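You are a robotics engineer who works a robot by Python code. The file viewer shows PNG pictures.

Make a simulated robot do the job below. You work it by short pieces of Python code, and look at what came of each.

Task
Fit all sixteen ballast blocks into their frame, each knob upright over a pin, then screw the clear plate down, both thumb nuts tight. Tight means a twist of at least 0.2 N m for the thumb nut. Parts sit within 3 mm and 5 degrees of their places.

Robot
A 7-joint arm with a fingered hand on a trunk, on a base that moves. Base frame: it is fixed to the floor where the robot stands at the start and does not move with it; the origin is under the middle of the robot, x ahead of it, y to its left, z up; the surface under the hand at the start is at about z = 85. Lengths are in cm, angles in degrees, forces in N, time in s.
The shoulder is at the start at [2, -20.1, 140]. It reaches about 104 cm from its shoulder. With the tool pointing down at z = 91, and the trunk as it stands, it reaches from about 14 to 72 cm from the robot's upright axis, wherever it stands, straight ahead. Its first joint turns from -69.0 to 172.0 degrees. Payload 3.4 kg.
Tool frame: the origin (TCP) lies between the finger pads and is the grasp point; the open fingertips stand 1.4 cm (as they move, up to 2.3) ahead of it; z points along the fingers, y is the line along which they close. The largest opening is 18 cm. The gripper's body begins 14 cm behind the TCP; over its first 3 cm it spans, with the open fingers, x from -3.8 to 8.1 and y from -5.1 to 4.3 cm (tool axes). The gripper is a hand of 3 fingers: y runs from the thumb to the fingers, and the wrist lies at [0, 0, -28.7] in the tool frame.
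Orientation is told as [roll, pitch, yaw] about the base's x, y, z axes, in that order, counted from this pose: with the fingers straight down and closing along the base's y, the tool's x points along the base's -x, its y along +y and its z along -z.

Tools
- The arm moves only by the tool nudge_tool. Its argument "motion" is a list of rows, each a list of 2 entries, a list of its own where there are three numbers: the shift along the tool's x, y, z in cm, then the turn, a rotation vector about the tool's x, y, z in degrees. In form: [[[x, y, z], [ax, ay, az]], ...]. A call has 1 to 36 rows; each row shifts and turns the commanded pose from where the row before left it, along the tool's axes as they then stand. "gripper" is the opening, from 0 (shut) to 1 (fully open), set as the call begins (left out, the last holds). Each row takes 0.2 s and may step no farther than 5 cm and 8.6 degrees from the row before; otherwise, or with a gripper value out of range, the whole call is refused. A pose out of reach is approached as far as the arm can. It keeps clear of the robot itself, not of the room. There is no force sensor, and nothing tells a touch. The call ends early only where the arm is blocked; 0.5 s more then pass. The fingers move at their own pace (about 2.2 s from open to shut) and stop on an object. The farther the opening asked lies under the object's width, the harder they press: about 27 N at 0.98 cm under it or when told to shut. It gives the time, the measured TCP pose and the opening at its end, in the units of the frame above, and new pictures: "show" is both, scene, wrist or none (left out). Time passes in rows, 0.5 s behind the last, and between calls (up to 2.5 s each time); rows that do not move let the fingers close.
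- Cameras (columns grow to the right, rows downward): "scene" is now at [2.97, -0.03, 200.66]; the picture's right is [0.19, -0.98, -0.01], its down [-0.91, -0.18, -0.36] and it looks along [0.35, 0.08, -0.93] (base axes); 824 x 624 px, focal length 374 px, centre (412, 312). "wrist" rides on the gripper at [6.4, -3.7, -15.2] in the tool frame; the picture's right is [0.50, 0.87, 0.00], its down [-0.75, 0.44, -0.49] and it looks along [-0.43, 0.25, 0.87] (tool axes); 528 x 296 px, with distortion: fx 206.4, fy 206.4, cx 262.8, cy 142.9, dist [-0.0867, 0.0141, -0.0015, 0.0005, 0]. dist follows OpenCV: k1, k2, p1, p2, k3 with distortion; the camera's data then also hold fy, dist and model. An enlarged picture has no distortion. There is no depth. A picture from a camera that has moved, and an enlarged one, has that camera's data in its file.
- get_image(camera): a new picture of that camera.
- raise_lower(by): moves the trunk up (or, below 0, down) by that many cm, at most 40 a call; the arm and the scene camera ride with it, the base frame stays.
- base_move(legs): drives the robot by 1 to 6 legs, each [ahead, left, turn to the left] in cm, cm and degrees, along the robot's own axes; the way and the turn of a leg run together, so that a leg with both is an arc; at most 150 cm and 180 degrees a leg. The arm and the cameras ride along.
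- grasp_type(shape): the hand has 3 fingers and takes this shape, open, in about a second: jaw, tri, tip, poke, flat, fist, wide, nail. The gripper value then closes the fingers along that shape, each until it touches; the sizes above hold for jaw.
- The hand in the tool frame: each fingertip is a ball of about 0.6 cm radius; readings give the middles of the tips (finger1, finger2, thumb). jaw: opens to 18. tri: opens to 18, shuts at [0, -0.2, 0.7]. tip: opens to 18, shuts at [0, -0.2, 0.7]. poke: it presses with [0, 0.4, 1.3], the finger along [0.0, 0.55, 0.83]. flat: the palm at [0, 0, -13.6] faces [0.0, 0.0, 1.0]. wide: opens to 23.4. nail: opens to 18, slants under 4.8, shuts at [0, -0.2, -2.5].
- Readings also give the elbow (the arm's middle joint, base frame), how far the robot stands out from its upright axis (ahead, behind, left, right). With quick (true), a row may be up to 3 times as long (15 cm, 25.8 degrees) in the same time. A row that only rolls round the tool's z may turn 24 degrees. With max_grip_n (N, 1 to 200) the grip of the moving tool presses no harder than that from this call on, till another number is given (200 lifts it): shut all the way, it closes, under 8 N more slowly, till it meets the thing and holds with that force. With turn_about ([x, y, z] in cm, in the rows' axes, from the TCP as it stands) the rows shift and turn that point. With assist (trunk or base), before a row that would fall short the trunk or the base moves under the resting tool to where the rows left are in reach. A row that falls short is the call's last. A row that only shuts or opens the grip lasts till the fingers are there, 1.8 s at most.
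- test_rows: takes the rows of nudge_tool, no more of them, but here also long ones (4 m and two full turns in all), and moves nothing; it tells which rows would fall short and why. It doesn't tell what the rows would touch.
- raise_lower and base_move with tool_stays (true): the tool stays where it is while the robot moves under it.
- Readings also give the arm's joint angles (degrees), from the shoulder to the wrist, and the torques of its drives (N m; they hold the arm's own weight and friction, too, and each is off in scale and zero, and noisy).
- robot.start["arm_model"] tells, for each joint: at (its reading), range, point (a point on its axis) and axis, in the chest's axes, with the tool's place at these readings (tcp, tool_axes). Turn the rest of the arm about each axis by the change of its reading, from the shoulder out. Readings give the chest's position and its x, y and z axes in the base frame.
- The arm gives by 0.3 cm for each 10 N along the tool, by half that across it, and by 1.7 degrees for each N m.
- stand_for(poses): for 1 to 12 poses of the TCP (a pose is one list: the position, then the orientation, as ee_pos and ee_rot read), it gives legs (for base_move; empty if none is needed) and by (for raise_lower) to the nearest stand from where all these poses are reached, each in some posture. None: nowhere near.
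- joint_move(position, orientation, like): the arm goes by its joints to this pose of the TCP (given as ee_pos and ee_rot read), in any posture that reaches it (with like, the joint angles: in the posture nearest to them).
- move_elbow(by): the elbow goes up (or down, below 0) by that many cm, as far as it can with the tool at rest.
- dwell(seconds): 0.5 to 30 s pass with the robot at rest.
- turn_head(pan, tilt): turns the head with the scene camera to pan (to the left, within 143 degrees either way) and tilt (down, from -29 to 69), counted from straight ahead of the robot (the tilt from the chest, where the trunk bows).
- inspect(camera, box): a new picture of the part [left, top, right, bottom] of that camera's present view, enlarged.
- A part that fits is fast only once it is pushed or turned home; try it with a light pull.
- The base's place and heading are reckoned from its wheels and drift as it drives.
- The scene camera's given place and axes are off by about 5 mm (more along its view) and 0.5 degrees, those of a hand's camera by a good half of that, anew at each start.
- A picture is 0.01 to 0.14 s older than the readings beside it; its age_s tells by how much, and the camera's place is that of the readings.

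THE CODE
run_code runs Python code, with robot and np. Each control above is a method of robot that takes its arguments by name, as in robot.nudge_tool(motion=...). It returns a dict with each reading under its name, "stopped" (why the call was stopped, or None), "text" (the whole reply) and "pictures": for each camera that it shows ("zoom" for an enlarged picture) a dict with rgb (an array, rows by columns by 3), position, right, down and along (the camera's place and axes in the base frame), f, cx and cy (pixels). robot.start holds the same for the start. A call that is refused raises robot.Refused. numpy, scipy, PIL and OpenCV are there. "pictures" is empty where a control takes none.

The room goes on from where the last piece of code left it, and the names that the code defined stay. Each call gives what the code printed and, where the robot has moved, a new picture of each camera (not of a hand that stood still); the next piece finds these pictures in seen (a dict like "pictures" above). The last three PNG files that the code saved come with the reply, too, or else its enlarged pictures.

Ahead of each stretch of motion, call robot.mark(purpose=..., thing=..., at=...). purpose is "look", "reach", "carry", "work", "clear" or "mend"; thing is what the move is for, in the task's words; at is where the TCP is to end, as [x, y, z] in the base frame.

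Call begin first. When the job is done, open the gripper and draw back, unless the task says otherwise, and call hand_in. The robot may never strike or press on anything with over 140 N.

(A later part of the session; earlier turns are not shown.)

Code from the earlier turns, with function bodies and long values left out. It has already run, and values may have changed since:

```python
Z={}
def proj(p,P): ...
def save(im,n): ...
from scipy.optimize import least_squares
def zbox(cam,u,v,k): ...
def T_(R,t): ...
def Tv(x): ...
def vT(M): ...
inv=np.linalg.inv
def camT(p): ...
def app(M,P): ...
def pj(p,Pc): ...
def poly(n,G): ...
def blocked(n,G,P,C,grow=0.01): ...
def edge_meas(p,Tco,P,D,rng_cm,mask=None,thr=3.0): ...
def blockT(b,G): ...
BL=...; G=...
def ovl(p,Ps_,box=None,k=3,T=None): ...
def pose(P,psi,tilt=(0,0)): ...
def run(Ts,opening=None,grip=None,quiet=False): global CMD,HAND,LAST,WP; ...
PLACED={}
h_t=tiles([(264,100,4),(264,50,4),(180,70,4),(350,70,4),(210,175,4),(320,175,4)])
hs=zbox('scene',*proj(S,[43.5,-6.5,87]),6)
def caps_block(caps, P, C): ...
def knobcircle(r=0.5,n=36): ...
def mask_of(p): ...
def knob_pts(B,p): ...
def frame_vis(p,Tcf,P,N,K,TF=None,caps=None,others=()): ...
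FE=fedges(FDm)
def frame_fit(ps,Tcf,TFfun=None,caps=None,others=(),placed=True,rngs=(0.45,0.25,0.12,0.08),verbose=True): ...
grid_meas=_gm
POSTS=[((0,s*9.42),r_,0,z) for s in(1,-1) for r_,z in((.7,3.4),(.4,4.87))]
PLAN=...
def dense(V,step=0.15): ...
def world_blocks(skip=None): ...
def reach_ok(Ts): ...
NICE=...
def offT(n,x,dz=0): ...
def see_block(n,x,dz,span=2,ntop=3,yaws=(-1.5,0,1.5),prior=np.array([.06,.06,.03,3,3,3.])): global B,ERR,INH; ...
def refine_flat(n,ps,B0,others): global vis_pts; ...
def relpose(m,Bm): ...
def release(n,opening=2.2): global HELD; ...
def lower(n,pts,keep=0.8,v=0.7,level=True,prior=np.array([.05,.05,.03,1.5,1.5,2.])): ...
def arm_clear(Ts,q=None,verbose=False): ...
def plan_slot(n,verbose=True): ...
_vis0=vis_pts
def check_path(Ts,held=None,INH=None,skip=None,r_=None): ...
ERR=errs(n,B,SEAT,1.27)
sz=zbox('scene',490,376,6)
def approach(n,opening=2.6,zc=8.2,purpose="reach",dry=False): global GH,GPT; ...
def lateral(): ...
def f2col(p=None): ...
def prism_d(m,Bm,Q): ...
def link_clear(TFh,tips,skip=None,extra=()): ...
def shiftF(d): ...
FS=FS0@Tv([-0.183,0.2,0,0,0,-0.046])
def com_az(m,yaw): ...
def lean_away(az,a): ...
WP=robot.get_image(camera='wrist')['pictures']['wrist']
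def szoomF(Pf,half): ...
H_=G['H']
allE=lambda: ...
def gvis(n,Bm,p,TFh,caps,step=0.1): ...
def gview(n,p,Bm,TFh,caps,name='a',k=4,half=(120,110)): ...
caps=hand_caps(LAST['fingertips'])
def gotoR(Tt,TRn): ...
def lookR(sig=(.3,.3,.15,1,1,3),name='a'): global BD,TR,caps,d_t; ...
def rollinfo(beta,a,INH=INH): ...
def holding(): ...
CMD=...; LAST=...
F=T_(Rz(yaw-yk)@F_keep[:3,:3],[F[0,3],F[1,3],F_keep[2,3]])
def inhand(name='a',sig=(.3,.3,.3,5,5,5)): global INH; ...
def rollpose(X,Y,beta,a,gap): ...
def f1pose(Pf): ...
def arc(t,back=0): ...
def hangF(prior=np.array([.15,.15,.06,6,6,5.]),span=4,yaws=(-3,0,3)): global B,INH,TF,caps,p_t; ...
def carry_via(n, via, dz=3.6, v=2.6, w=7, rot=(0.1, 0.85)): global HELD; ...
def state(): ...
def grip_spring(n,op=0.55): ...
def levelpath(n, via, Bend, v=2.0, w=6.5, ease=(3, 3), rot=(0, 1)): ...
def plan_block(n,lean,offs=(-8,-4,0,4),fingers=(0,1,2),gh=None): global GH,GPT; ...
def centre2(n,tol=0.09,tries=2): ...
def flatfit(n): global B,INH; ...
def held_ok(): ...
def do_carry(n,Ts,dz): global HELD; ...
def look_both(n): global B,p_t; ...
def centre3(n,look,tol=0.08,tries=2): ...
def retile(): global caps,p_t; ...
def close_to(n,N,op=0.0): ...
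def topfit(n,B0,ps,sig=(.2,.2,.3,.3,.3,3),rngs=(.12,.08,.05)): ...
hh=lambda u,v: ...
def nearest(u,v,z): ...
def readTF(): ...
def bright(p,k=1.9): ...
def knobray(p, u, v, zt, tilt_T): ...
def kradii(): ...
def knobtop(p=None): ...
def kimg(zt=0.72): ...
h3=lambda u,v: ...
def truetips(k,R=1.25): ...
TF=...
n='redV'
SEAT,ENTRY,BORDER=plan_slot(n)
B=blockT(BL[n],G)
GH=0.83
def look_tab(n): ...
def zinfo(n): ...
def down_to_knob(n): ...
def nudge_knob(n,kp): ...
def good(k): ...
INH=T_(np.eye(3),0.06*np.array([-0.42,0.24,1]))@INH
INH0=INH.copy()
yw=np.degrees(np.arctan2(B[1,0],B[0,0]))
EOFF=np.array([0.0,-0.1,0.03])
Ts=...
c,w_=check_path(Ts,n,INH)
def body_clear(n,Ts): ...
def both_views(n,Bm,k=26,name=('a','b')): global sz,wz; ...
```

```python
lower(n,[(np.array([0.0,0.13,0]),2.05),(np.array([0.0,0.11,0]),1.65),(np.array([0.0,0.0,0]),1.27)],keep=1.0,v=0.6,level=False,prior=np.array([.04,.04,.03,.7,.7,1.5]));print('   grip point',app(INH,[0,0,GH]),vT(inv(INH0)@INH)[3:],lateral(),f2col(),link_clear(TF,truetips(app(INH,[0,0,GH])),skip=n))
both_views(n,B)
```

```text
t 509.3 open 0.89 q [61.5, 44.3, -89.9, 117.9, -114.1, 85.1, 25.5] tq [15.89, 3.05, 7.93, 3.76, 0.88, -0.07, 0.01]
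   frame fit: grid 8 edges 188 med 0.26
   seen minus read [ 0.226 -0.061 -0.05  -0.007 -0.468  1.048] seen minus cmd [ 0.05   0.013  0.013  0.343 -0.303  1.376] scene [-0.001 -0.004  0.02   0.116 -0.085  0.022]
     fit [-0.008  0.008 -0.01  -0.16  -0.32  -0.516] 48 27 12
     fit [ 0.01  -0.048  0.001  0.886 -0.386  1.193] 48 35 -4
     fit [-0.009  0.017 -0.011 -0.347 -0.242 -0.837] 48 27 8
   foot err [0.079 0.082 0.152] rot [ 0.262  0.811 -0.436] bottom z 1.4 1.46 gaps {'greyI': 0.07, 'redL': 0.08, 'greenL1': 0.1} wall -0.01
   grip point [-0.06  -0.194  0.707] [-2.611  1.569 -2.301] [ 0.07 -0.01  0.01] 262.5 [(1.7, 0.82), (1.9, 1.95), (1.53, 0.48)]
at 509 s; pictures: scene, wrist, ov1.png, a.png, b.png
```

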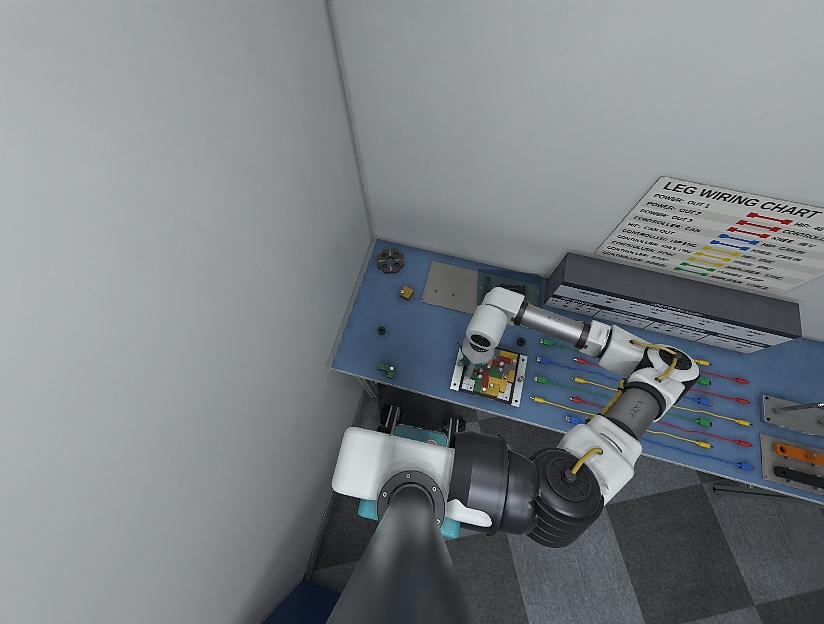

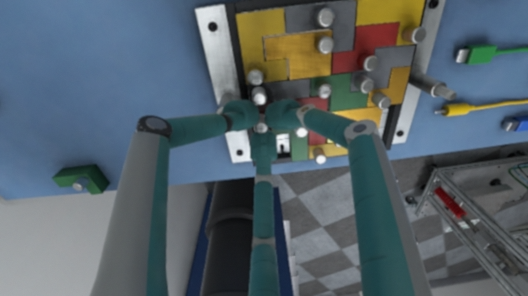

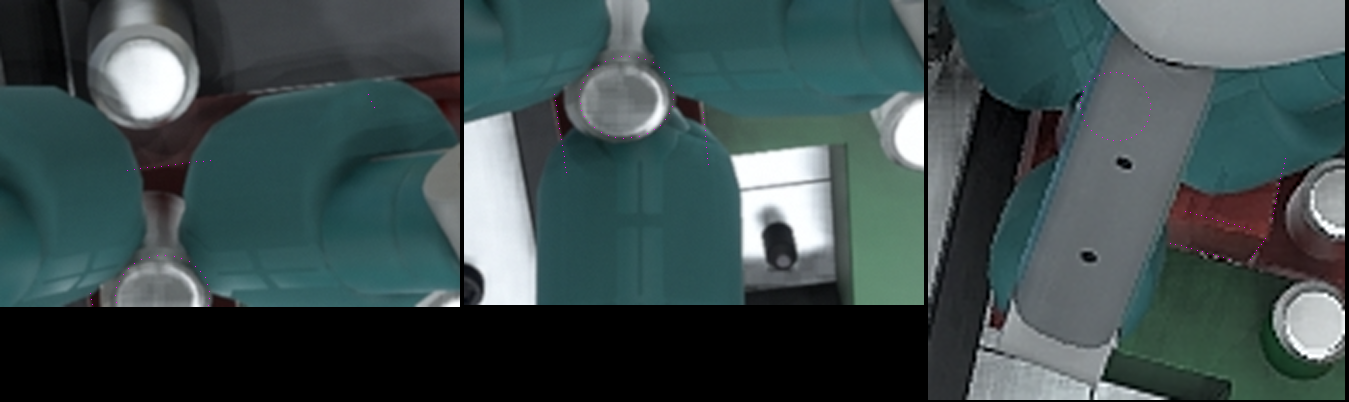

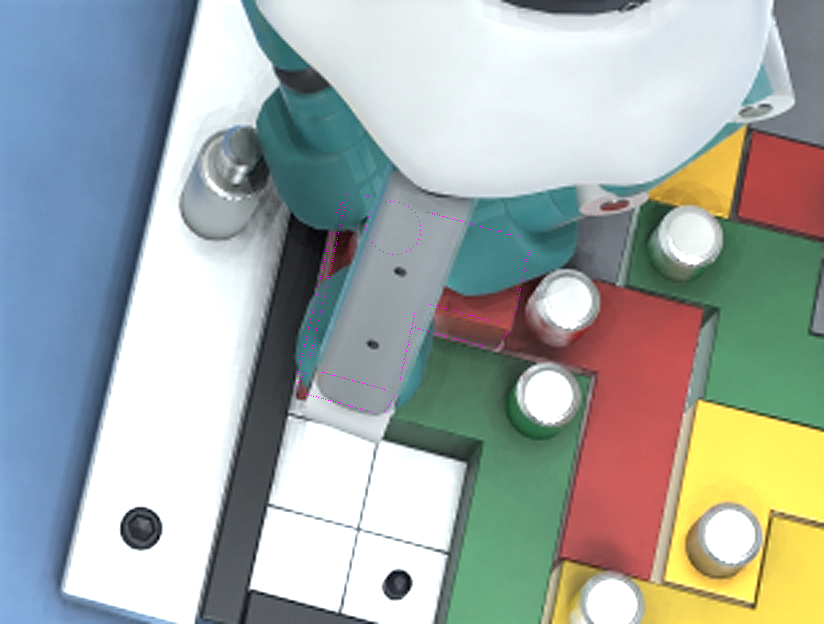

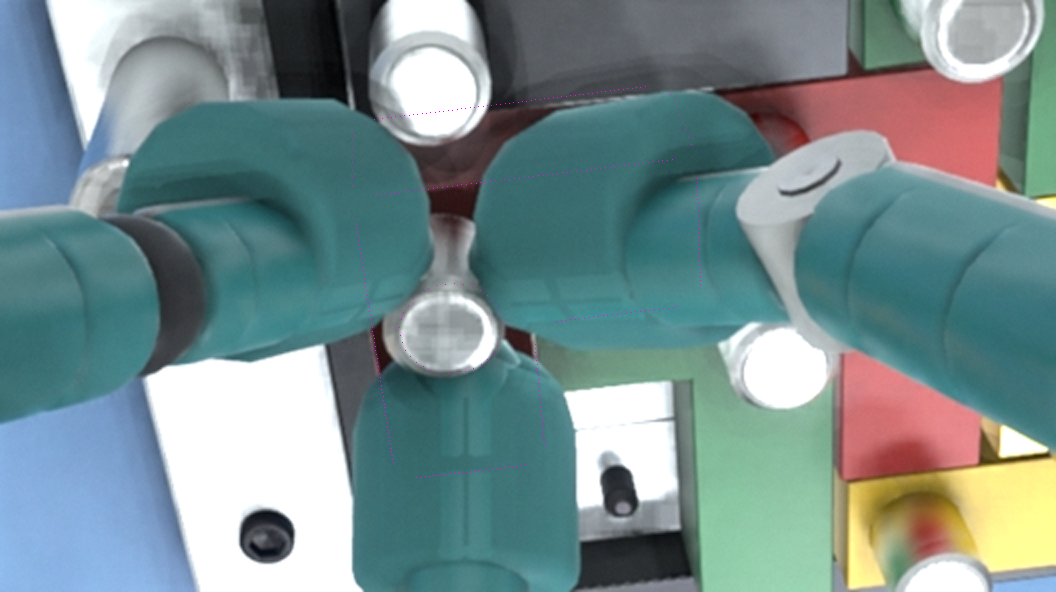

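```python
T1=shiftF([-0.04,-0.12,-0.15]);T2=shiftF([-0.04,-0.12,-0.58])
run([T1,T2],quiet=True);print(LAST['time_s'],LAST['opening']);see_block(n,np.zeros(3),0.82,ntop=2,prior=np.array([.04,.04,.03,.7,.7,1.5]));print('   grip point',app(INH,[0,0,GH]),vT(inv(INH0)@INH)[3:],lateral(),f2col(),link_clear(TF,truetips(app(INH,[0,0,GH])),skip=n))
both_views(n,B)
```

```text
510.2 0.88
   frame fit: grid 8 edges 186 med 0.15
   seen minus read [-0.056 -0.031 -0.117  0.067 -0.074  0.853] seen minus cmd [-0.049  0.026 -0.167  0.418  0.11   1.086] scene [ 0.004  0.002  0.015  0.099 -0.098  0.02 ]
     fit [-0.014 -0.06  -0.013  0.647 -0.084  0.237] 47 35 1
   foot err [-0.033  0.031 -0.169] rot [ 0.036  0.61  -0.13 ] bottom z 0.64 0.68 gaps {'greyI': 0.17, 'redL': 0.04, 'greenL1': 0.04} wall 0.05
   grip point [-0.084 -0.251  0.716] [-1.963  1.477 -2.071] [ 0.01 -0.01  0.01] 262.0 [(1.02, 0.69), (1.15, 1.88), (0.79, 0.23)]
at 510 s; pictures: scene, wrist, ov1.png, a.png, b.png
```

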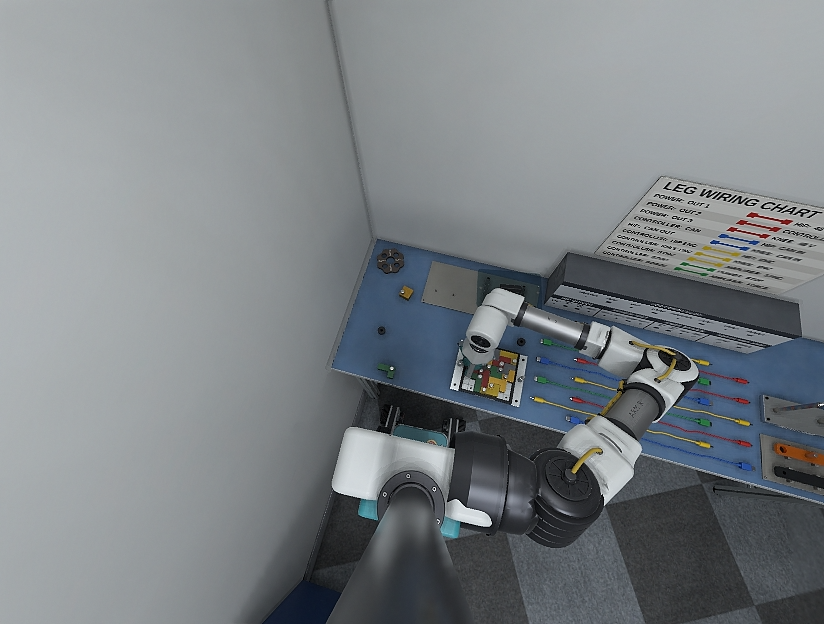

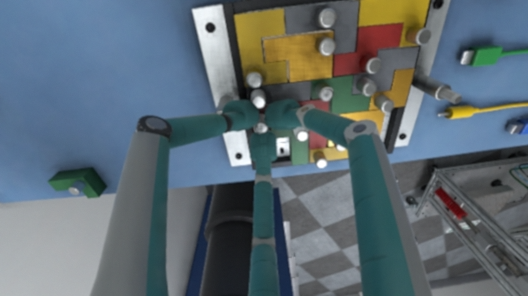

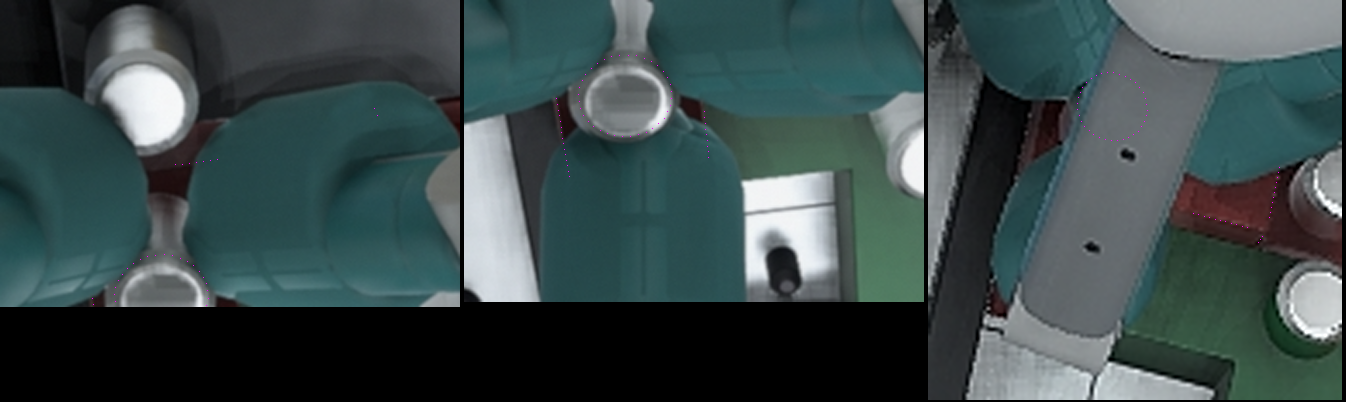

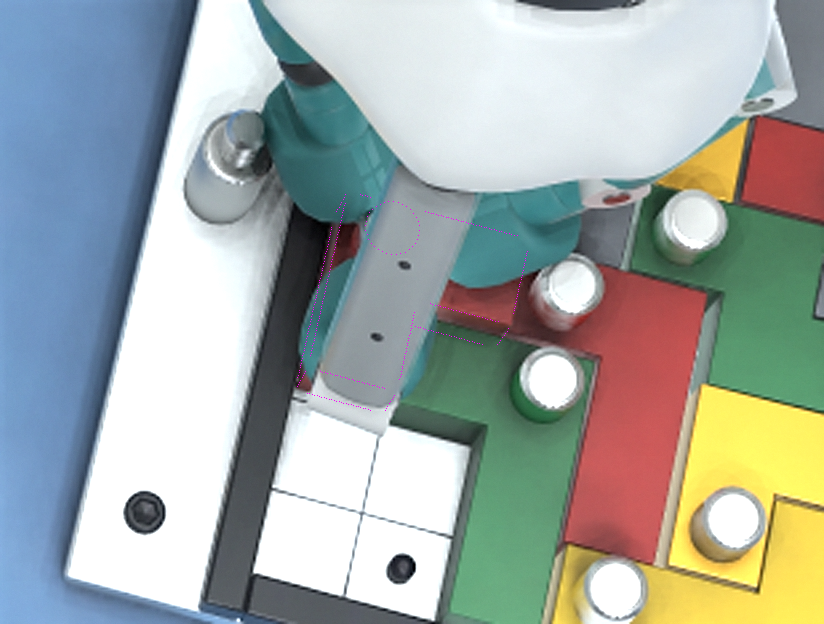

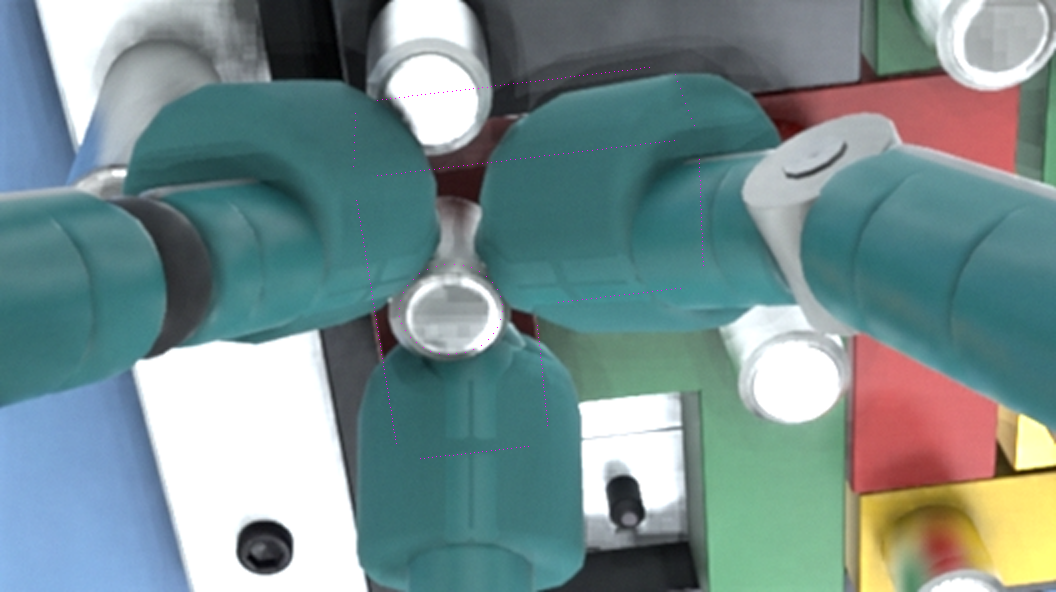

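```python
run([shiftF([0.02,-0.01,-0.4]),shiftF([0.02,-0.01,-0.74])],quiet=True);print(LAST['time_s'],LAST['opening'])
see_block(n,np.zeros(3),0.0,ntop=2,prior=np.array([.04,.04,.03,.7,.7,1.5]));print('   grip point',app(INH,[0,0,GH]),vT(inv(INH0)@INH)[3:],lateral(),f2col(),link_clear(TF,truetips(app(INH,[0,0,GH])),skip=n))
if ERR[4].mean()<0.2 and np.abs(ERR[0][:2]).max()<0.15: release(n,2.0)
both_views(n,PLACED.get(n,B))
```

```text
511.2 0.94
   frame fit: grid 8 edges 186 med 0.1
   seen minus read [ 0.003 -0.008 -0.12   0.136  0.082  0.712] seen minus cmd [-0.139  0.03  -0.156  0.456  0.138  0.982] scene [ 0.006  0.007 -0.004  0.075 -0.086  0.015]
     fit [-0.006 -0.022  0.007  0.015  0.143  1.371] 45 34 19
     fit [-0.001 -0.024  0.002 -0.121 -0.005 -0.942] 41 26 12
     fit [-0.001 -0.029  0.001 -0.096 -0.039 -0.785] 46 28 13
   foot err [-0.084  0.047 -0.071] rot [0.059 0.363 1.279] bottom z -0.08 -0.05 gaps {'greyI': 0.16, 'redL': 0.03, 'greenL1': -0.0} wall 0.02
   grip point [-0.093 -0.271  0.708] [-1.928  1.643 -0.704] [ 0.01 -0.01  0.04] 261.5 [(0.45, 0.63), (0.53, 1.94), (0.1, 0.22)]
released: open 1.98 [[1.39, 0.79, 0.69], [-1.38, 0.76, 0.71], [-0.01, -1.56, 0.64]]
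   frame fit: grid 8 edges 184 med 0.08
   seen minus read [-0.025 -0.009 -0.144  0.134  0.171  0.683] seen minus cmd [-0.19  -0.005 -0.188  0.442  0.206  0.966] scene [ 0.003 -0.002  0.016  0.124 -0.096  0.022]
    greenZ [ 0.045 -0.176 -0.453] 159 111
    yelL1 [0.061 0.019 0.247] 140 127
    redS [ 0.082 -0.091  0.576] 183 111
    greyS [ 0.048 -0.196 -0.632] 166 105
    goldV [ 0.109 -0.067 -0.164] 118 111
    yelP [-0.045  0.036  0.852] 188 109
    greyL [-0.001  0.039 -0.055] 72 51
    yelU [ 0.003  0.083 -0.282] 174 130
    greyI [ 0.009 -0.041  0.359] 78 61
    redL [0.016 0.106 0.354] 167 119
    goldU [ 0.098 -0.06   0.461] 149 138
    yelL2 [0.129 0.047 0.759] 234 107
    greenL1 [-0.008  0.1    0.592] 300 165
    redV [-0.053  0.057  0.112] 131 90
at 513 s; pictures: scene, wrist, ov1.png, a.png, b.png
```

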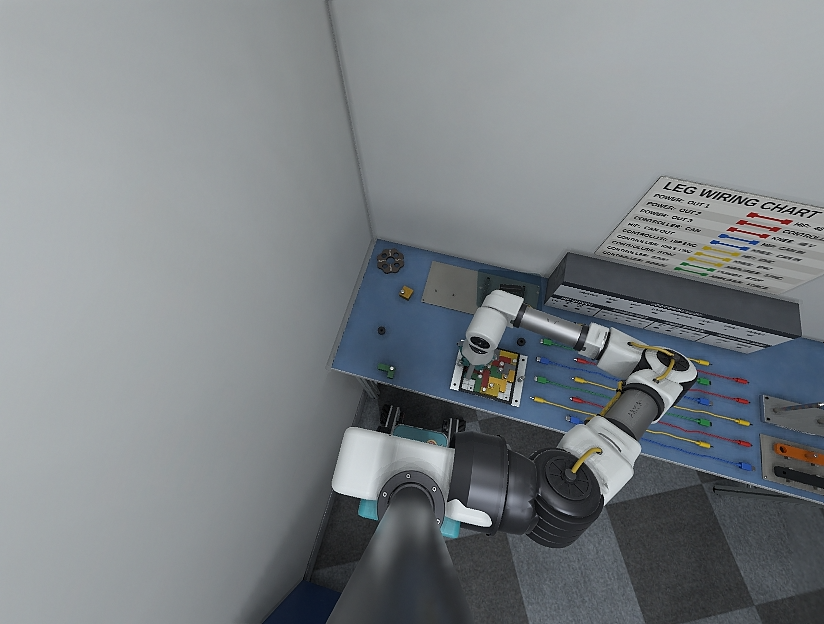

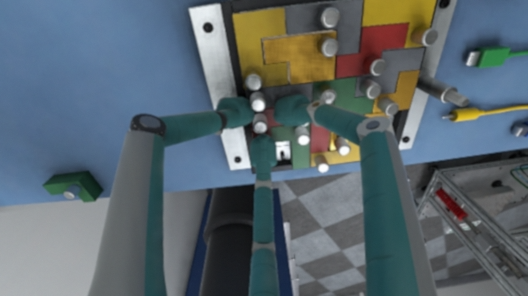

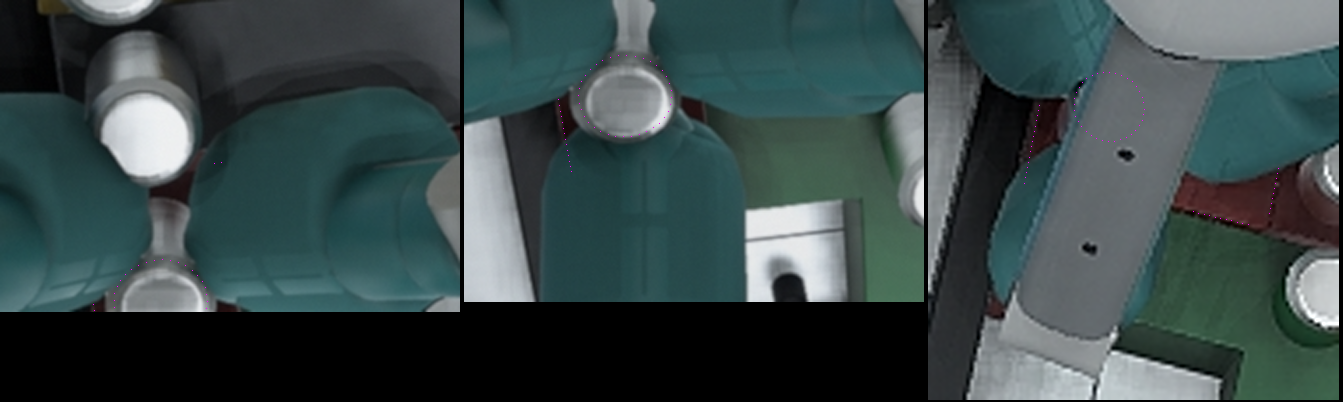

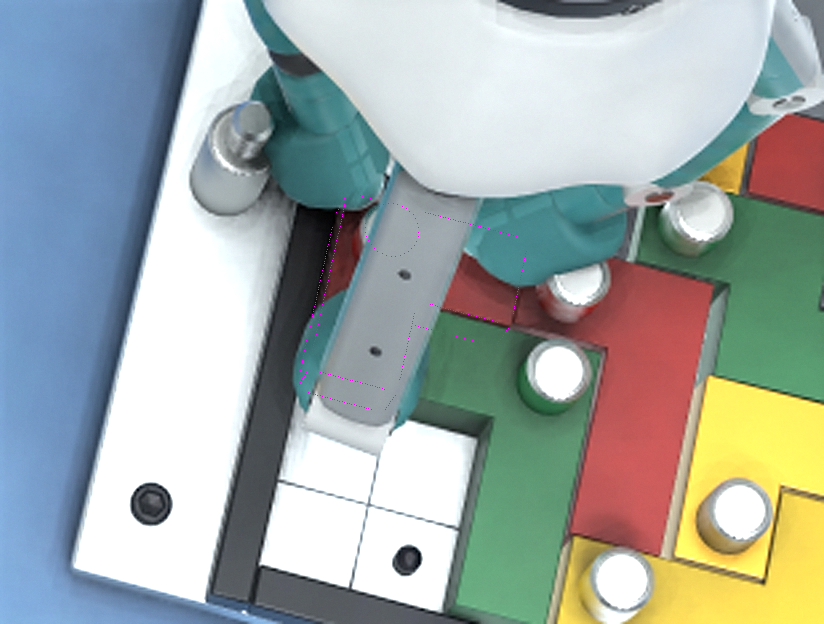

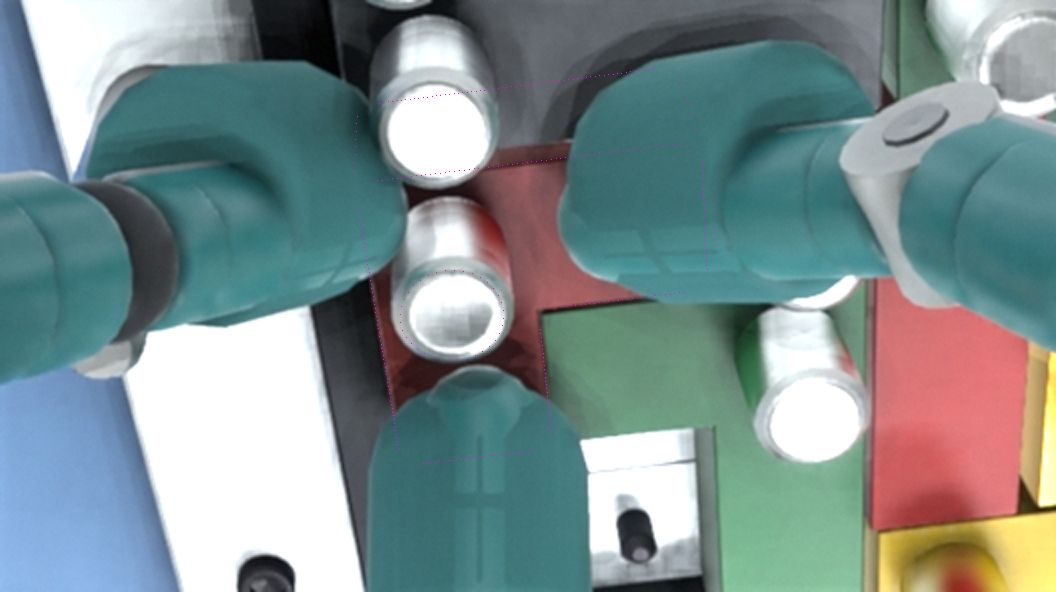

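```python
n='greenL2';plan_block(n,9,offs=(0,),fingers=(2,),gh=0.87);SEAT,ENTRY,BORDER=plan_slot(n)
az=com_az(n,BL[n][2])[0];PLAN[n]=(az+90,lean_away(az,9));print(PLAN[n]);B=blockT(BL[n],G)
approach(n,zc=7.4,opening=2.4)
GPT=np.array([0.0,-0.15,0.71]);GH=0.87
```

```text
greenL2 com az at slot 18.3 1.42 turn -91.1 slot [-6.3 -6.3] GH 0.87
th 0 pick 199.4 (np.float64(8.49), np.float64(2.98)) place 108.3 held [(1.99, 5.25), (1.5, 4.1), (0.56, 2.73)] open [(2.47, 5.56), (1.33, 4.12), (0.58, 2.43)] walls (np.float64(19.0), np.float64(25.2))
   seat [-0.    -0.025  0.   ] ({'goldV': 0.2, 'goldU': 0.05, 'yelL2': 0.16}, 0.06) entry [-0.025 -0.2    0.   ] ({'goldV': 0.22, 'goldU': 0.23, 'yelL2': 0.33}, -0.11)
(np.float64(199.35871881373072), (np.float64(8.49), np.float64(2.98)))
   path: 12 rows; clearance block 9.00  fingers 0.00 redV@0 left wall 15.0 back wall 27.6
   arm (np.float64(19.0), np.float64(24.4), array([  62.,   16.,  -96.,  109., -119.,   77.,  -10.]))
t 515.6 open 2.36 cmd [ 36.162  22.942  89.602 199.556   8.476   2.981] hand-cmd [ 0.091 -0.008  0.203  0.192  0.165  0.138]
   q [62.2, 15.1, -96.0, 109.0, -118.3, 77.9, -9.8] tq [16.84, -1.43, 8.27, 4.32, 0.7, -0.28, 0.1] tips [[1.61, 0.91, 0.78], [-1.59, 1.02, 0.78], [0.0, -1.82, 0.72]] trunk 4.0
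n 124 med 0.38 inl 0.64
   seen minus read [-0.023 -0.076 -0.003  0.008  0.007 -0.005] seen minus cmd [ 0.065 -0.086  0.2    0.185  0.161  0.088]
   block vs map [ 0.001 -0.011  0.     0.001  0.001  0.004] (123, np.int64(80))
at 516 s; pictures: scene, wrist, ov2.png
```

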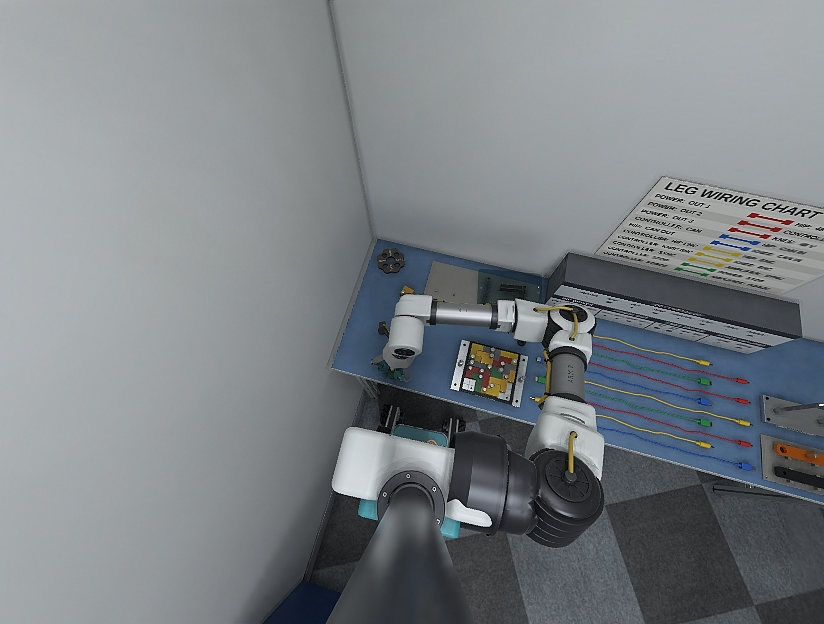

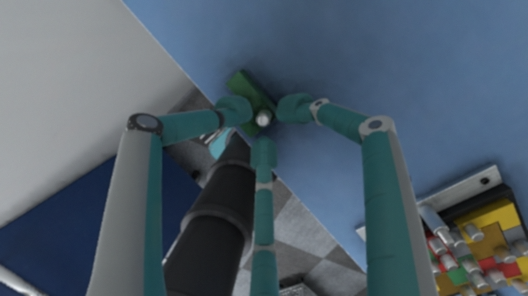

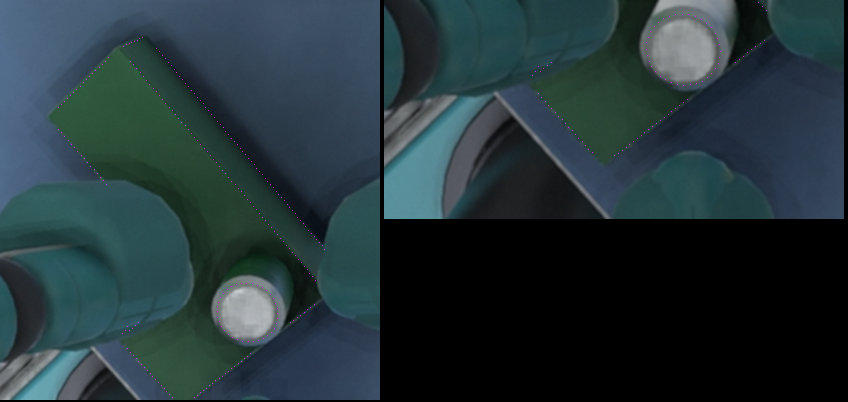

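```python
Z['s14']=szoomF([0,0,1],9);save(Z['s14']['rgb'],'b')
ki=down_to_knob(n)
def depthscan(n):
    B0=blockT(BL[n],G);ray_=app(B0,[0,0,0])-inv(p_t[0]['Tcf'])[:3,3];ray_/=np.linalg.norm(ray_)
    for dd in (-0.2,0,0.2):
        o=topfit(n,T_(np.eye(3),dd*ray_)@B0,p_t[:2]);print('   free depth',dd,app(inv(TF)@o[0],[0,0,GH]),o[1:3])
depthscan(n)
```

```text
n 116 med 0.27 inl 0.78
   seen minus read [ 0.008 -0.218  0.055 -0.057  0.009 -0.013] seen minus cmd [-0.001 -0.104  0.127  0.231  0.318  0.203]
   block vs map [-0.017 -0.021 -0.     0.001 -0.001 -0.335] (113, np.int64(83))
   tips over top: fit, read, cmd, ee [0.92 0.86 0.79 0.94] want 0.87
   knob in tool: fit [ 0.04  -0.145  0.758] image [ 0.11 -0.16  0.71]
   free depth -0.2 [ 0.019 -0.136  0.808] (139, np.int64(111))
   free depth 0 [ 0.018 -0.136  0.811] (139, np.int64(111))
   free depth 0.2 [ 0.017 -0.135  0.812] (139, np.int64(111))
at 516 s; pictures: scene, wrist, b.png, ov2.png
```

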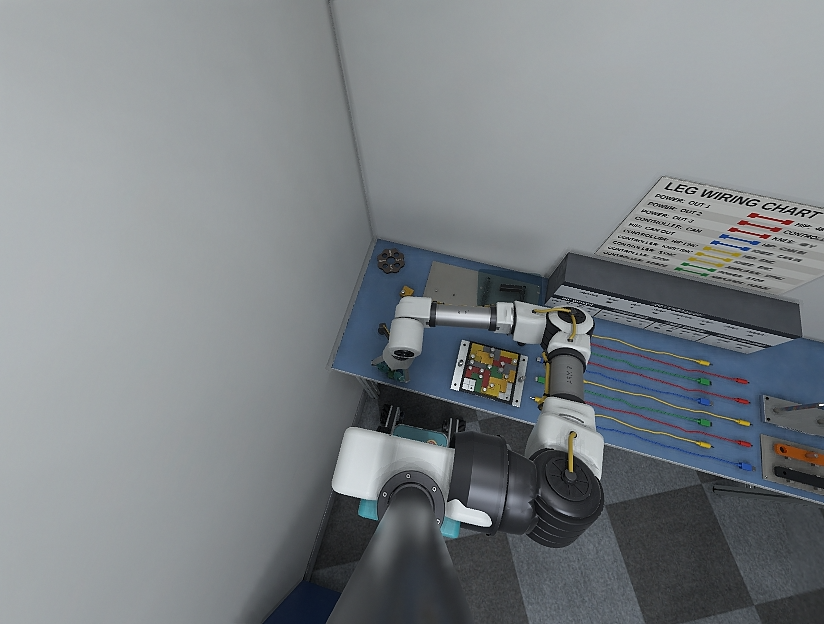

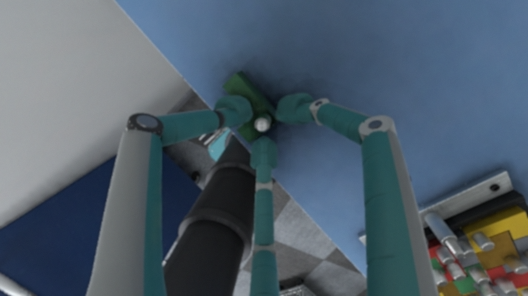

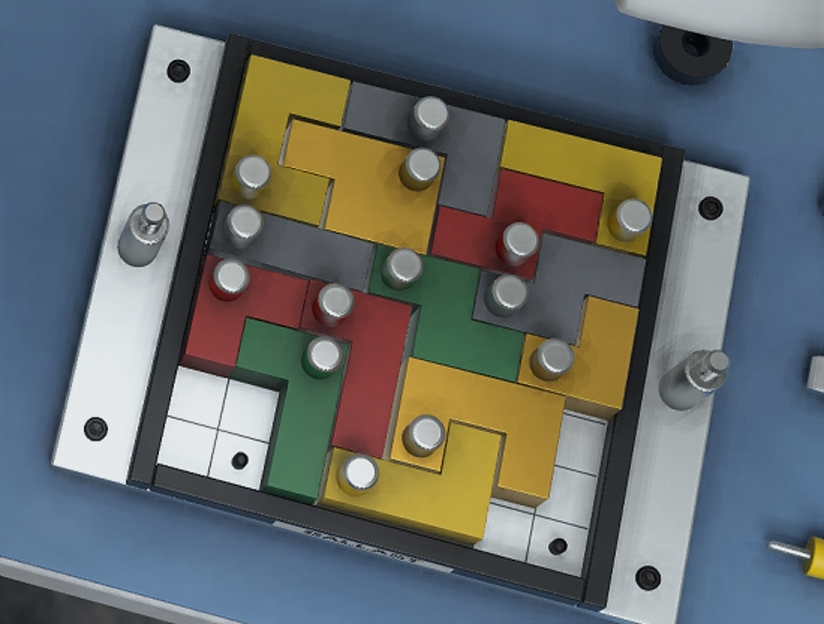

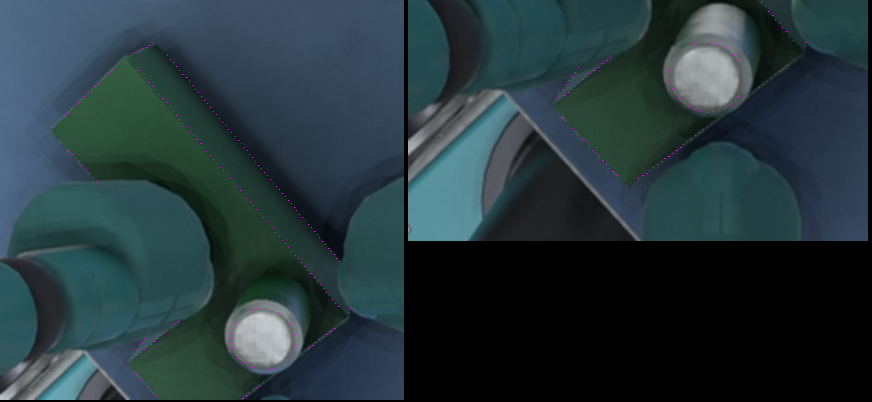

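```python
robot.mark(purpose="reach",thing=NICE[n]+" ballast block",at=[float(x) for x in CMD[:3,3]])
k=close_to(n,2);print(kradii())
if abs(k[0])<0.11 and -0.26<k[1]<-0.02: k=close_to(n,12);print(kradii())
```

```text
t 518.0 2 N: open 0.69 [[0.9, 0.49, 0.83], [-0.93, 0.52, 0.87], [-0.05, -1.18, 0.79]]
   moved by grip [ 0.005 -0.037  0.005  0.015 -0.083  0.215] (91, np.int64(82)) grip point [ 0.031 -0.11   0.747]
   cage0 [108. 123. 129.] finger radii [1.02 1.07 1.18] sideways [ 0.03 -0.01  0.05] 263.8 tips over top [0.69 0.65 1.  ]
[-0.02 -0.09  1.09]
t 518.8 12 N: open 0.89 [[0.82, 0.44, 0.75], [-0.83, 0.51, 0.7], [0.03, -1.12, 0.66]]
   moved by grip [-0.029 -0.061  0.034  0.224  0.085 -0.522] (77, np.int64(72)) grip point [-0.007 -0.099  0.716]
   cage0 [110. 126. 125.] finger radii [0.93 0.97 1.12] sideways [ 0.03  0.03 -0.03] 263.0 tips over top [0.75 0.79 1.08]
[-0.03 -0.11  1.01]
at 519 s; pictures: scene, wrist, ov1.png
```

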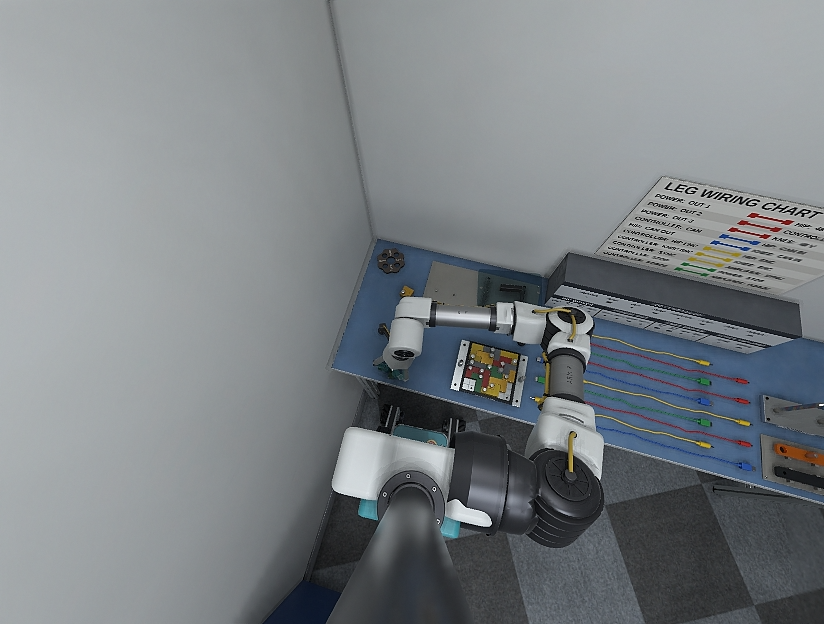

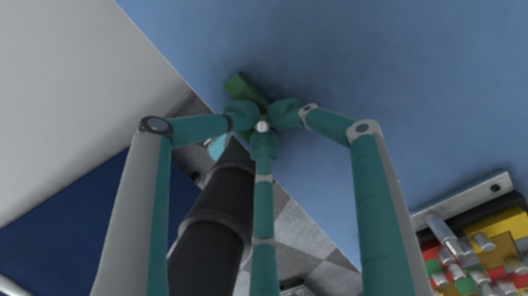

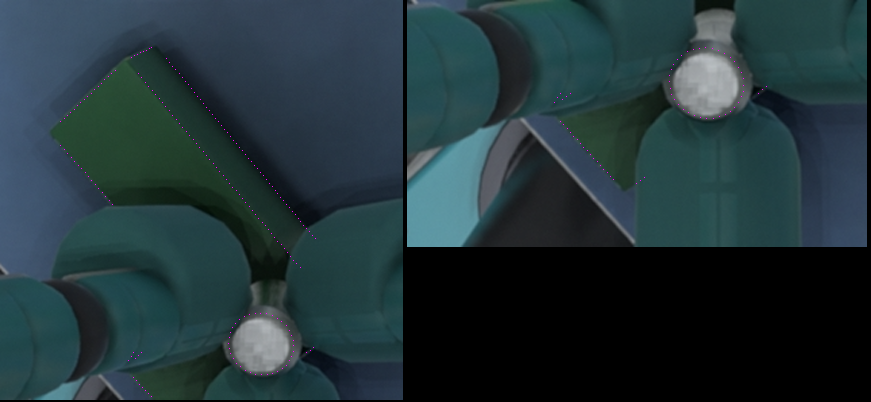

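```python
def held_ok(): return LAST['opening']>0.45
INH=T_(np.eye(3),0.04*np.array([-0.42,0.24,1]))@INH;INH0=INH.copy();HELD=True;TURN=None
EOFF=np.array([-0.05,-0.02,0.0])
Ts=levelpath(n,[(-6.4,28.8,0.1),(-3.8,25,0.9),(-4.4,17,2.9),(-5.7,9.5,3.95),(-5.9,0,4.0)],T_(np.eye(3),-EOFF)@offT(n,ENTRY,3.0),v=2.1,w=7,ease=(4,4),rot=(0.03,0.42));c,w_=check_path(Ts,n,INH);print(arm_clear(Ts),body_clear(n,Ts))
if c>0.25 and w_>1 and body_clear(n,Ts)>0.5 and reach_ok(Ts): do_carry(n,Ts,3.0)
```

```text
path: 27 rows; clearance block 0.32 goldV@24 fingers 2.93 yelL2@22 left wall 15.2 back wall 32.1
(np.float64(19.0), np.float64(24.8), array([  47.,   78.,  -83.,  140., -130.,   69.,   53.])) 1.06
t 525.6 open 0.9 cmd [ 36.919 -12.405  92.379 109.376   3.001  -8.454] hand-cmd [ 0.056 -0.017 -0.035 -0.008  0.021  0.029]
   q [46.8, 76.7, -81.8, 140.4, -130.5, 71.3, 53.7] tq [8.33, 9.21, 6.47, 5.48, 0.8, -0.31, 0.03] tips [[0.82, 0.44, 0.75], [-0.83, 0.51, 0.7], [0.03, -1.12, 0.66]] trunk 4.0
   frame fit: grid 4 edges 135 med 0.33
   seen minus read [-0.416  0.019 -0.275  0.303  0.707 -3.477] seen minus cmd [-0.361  0.005 -0.31   0.28   0.683 -3.436] scene [-0.038  0.022  0.214  0.176  0.375  0.072]
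     fit [ 0.013  0.014  0.07   0.235 -0.478  0.377] 140 97 50
   foot err [-0.079  0.027 -0.218] rot [ 0.128 -3.624  0.634] bottom z 2.73 3.06 gaps {'goldV': 0.29, 'goldU': 0.18, 'yelL2': 0.31} wall -0.09
   grip point [-0.006 -0.11   0.686] turn in hand [ 0.17  -0.496  0.413] [ 0.03  0.03 -0.03] 263.5
at 526 s; pictures: scene, wrist, ov1.png
```

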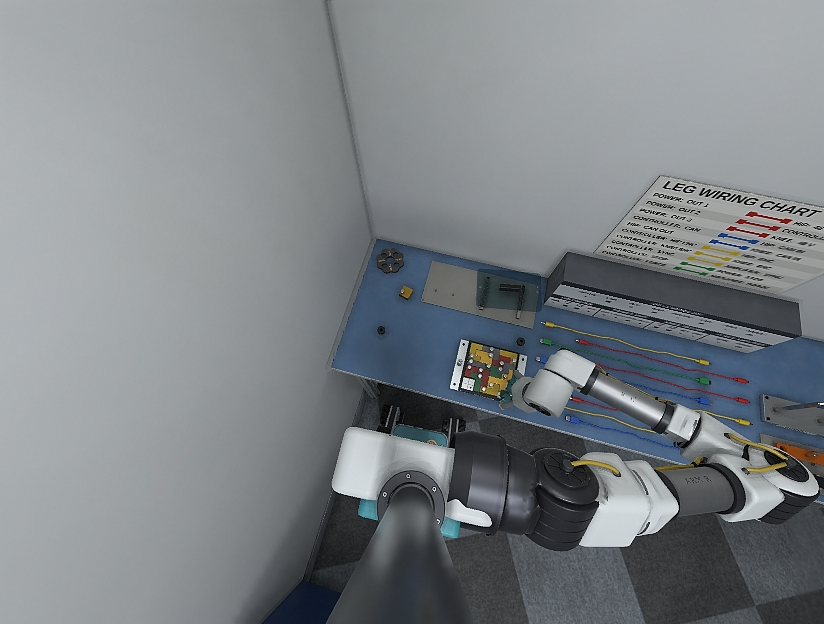

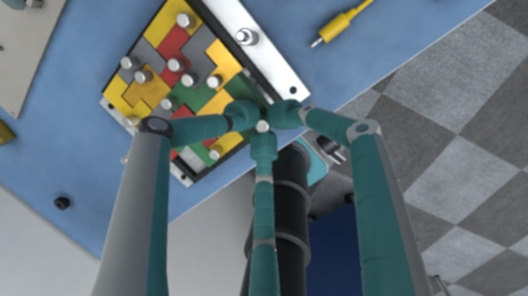

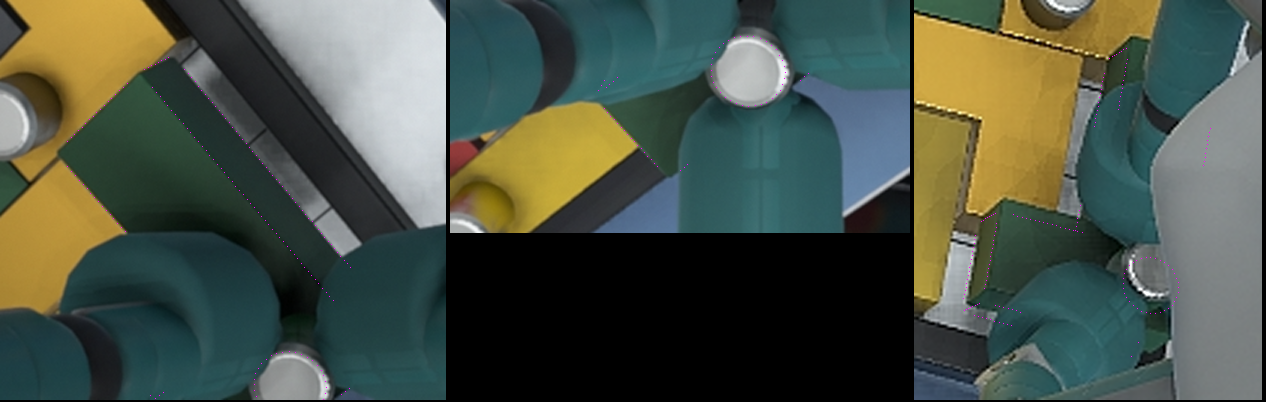

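```python
def remeasure_placed(p):
    global TF,caps
    far=T_(np.eye(3),[0,0,300])@pose([0,0,0],0);TFk,ck=TF,caps;TF=far;oth=list(PLACED.items())
    p['Tcf']=frame_fit0([p],p['Tcf'],lambda T:far,caps,oth,rngs=(0.2,0.12,0.08))
    for m in list(PLACED):
        Bq=refine_flat(m,[p],PLACED[m],[(k,v) for k,v in PLACED.items() if k!=m]);old=relpose(m,PLACED[m])
        if Bq[2]>25: PLACED[m]=Bq[0]
        print('   ',m,old,'->',relpose(m,PLACED[m]),Bq[1],Bq[2])
    TF,caps=TFk,ck
if 'frame_fit0' not in globals(): frame_fit0=frame_fit
remeasure_placed(Z['s14'])
def frame_fit(ps,Tcf,TFfun=None,caps=None,others=(),placed=True,rngs=(0.3,0.2,0.12,0.08,0.06),verbose=True):
    T0=Tcf.copy();wrist=ps[0]['rgb'].shape[0]==296
    for rg in rngs:
        TF_=TFfun(Tcf) if TFfun else None;MM=[];C=inv(Tcf)[:3,3]
        v=frame_vis(None,Tcf,FE[0],FE[2],FE[3],TF_,caps,others);BP=[];BDn=[];KP=[];KD=[]
        pf=dict(ps[0]);pf['Tcf']=Tcf
        for m,Bm in others:
            if m not in PLACED or (m==n and HELD): continue
            oth=[(k,x) for k,x in others if k!=m]
            if rg<0.15: P,D,K=_vis0(m,Bm,pf,TF_,oth,0.25,caps,(0,));BP.append(app(Bm,P));BDn.append(D@Bm[:3,:3].T)
            P,D=knob_pts(Bm,pf);P=app(Bm,P);k=~caps_block(caps,app(inv(TF_),P),app(inv(TF_),C));KP.append(P[k]);KD.append((D@Bm[:3,:3].T)[k])
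        for p in ps:
            m=grid_meas(p,Tcf,max(rg,0.12))
            if len(m[0]):
                k=np.ones(len(m[0]),bool)
                for nm,Bm in others:
                    near=k&(np.linalg.norm(m[0][:,:2]-Bm[:2,3],axis=1)<10)
                    if near.any(): k[near]&=~blocked(nm,G,app(inv(Bm),m[0][near]+[0,0,.01]),app(inv(Bm),C),0.2)
                MM.append((p,m[0][k],m[1][k],m[2][k],2.0))
            mk_=mask_of(p);idx,uv,nn=edge_meas(p,Tcf,FE[0][v],FE[1][v],rg,mk_,thr=4);MM.append((p,FE[0][v][idx],uv,nn,1.0))
            for PP_,DD,w in ((BP,BDn,0.7),(KP,KD,0.5)):
                if PP_:
                    P,D=np.vstack(PP_),np.vstack(DD);idx,uv,nn=edge_meas(p,Tcf,P,D,min(rg,0.12) if w==0.5 else min(rg,0.07),mk_,thr=4);MM.append((p,P[idx],uv,nn,w))
        def res(x):
            T=Tcf@Tv(x);e=vT(inv(T0)@T);o=[((pj(p,app(T,P))-uv)*nn).sum(1)*w for p,P,uv,nn,w in MM if len(P)]
            o.append(np.repeat(e/(np.array([.3,.3,.3,.08,.08,.1]) if wrist else np.array([.1,.1,.02,.02,.02,.1]))/6,36));return np.concatenate(o)
        s=least_squares(res,np.zeros(6),loss='cauchy',f_scale=2.0 if rg>0.15 else 0.5);Tcf=Tcf@Tv(s.x)
    if verbose: print('   frame fit:',{w:sum(len(m[1]) for m in MM if m[4]==w) for w in (2.0,1.0,0.7,0.5)},'med',np.round(np.median(abs(s.fun[:-216])),2))
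    return Tcf
INH=INH0.copy();see_block(n,ENTRY,3.0,span=2,ntop=3,prior=np.array([.05,.05,.04,1.5,1.5,2.]));print('   grip point',app(INH,[0,0,GH]),vT(inv(INH0)@INH)[3:])
both_views(n,B)
```

```text
frame fit: grid 27 edges 242 med 0.21
    greenZ [ 0.045 -0.176 -0.453] -> [ 0.012 -0.132  0.209] 99 72
    yelL1 [0.061 0.019 0.247] -> [0.07  0.024 0.338] 119 119
    redS [ 0.082 -0.091  0.576] -> [ 0.082 -0.075  0.525] 108 52
    greyS [ 0.048 -0.196 -0.632] -> [ 0.036 -0.169 -0.13 ] 84 54
    goldV [ 0.109 -0.067 -0.164] -> [ 0.097 -0.066 -0.123] 88 88
    yelP [-0.045  0.036  0.852] -> [-0.054 -0.012  0.089] 108 91
    greyL [-0.001  0.039 -0.055] -> [0.003 0.09  0.314] 104 85
    yelU [ 0.003  0.083 -0.282] -> [ 0.012  0.059 -0.075] 140 124
    greyI [ 0.009 -0.041  0.359] -> [ 0.021 -0.016  0.192] 77 58
    redL [0.016 0.106 0.354] -> [-0.004  0.107  0.344] 103 78
    goldU [ 0.098 -0.06   0.461] -> [ 0.096 -0.058  0.525] 144 136
    yelL2 [0.129 0.047 0.759] -> [0.071 0.001 0.563] 115 110
    greenL1 [-0.008  0.1    0.592] -> [-0.029  0.081  0.164] 116 93
    redV [-0.053  0.057  0.112] -> [-0.066  0.035  0.043] 88 80
   frame fit: {2.0: 4, 1.0: 145, 0.7: 519, 0.5: 189} med 0.23
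   seen minus read [-0.083  0.052 -0.013  0.005  0.034 -0.022] seen minus cmd [-0.029  0.038 -0.047 -0.017  0.01   0.019] scene [ 0.012 -0.005  0.006 -0.002 -0.006  0.01 ]
     fit [ 0.028  0.019  0.111 -0.195 -0.5    0.56 ] 142 132 90
   foot err [0.029 0.005 0.064] rot [-0.483  0.218  0.543] bottom z 3.04 3.07 gaps {'goldV': 0.18, 'goldU': 0.21, 'yelL2': 0.29} wall -0.12
   grip point [ 0.009 -0.116  0.647] [-0.198 -0.496  0.559]
at 526 s; pictures: ov1.png, a.png, b.png
```

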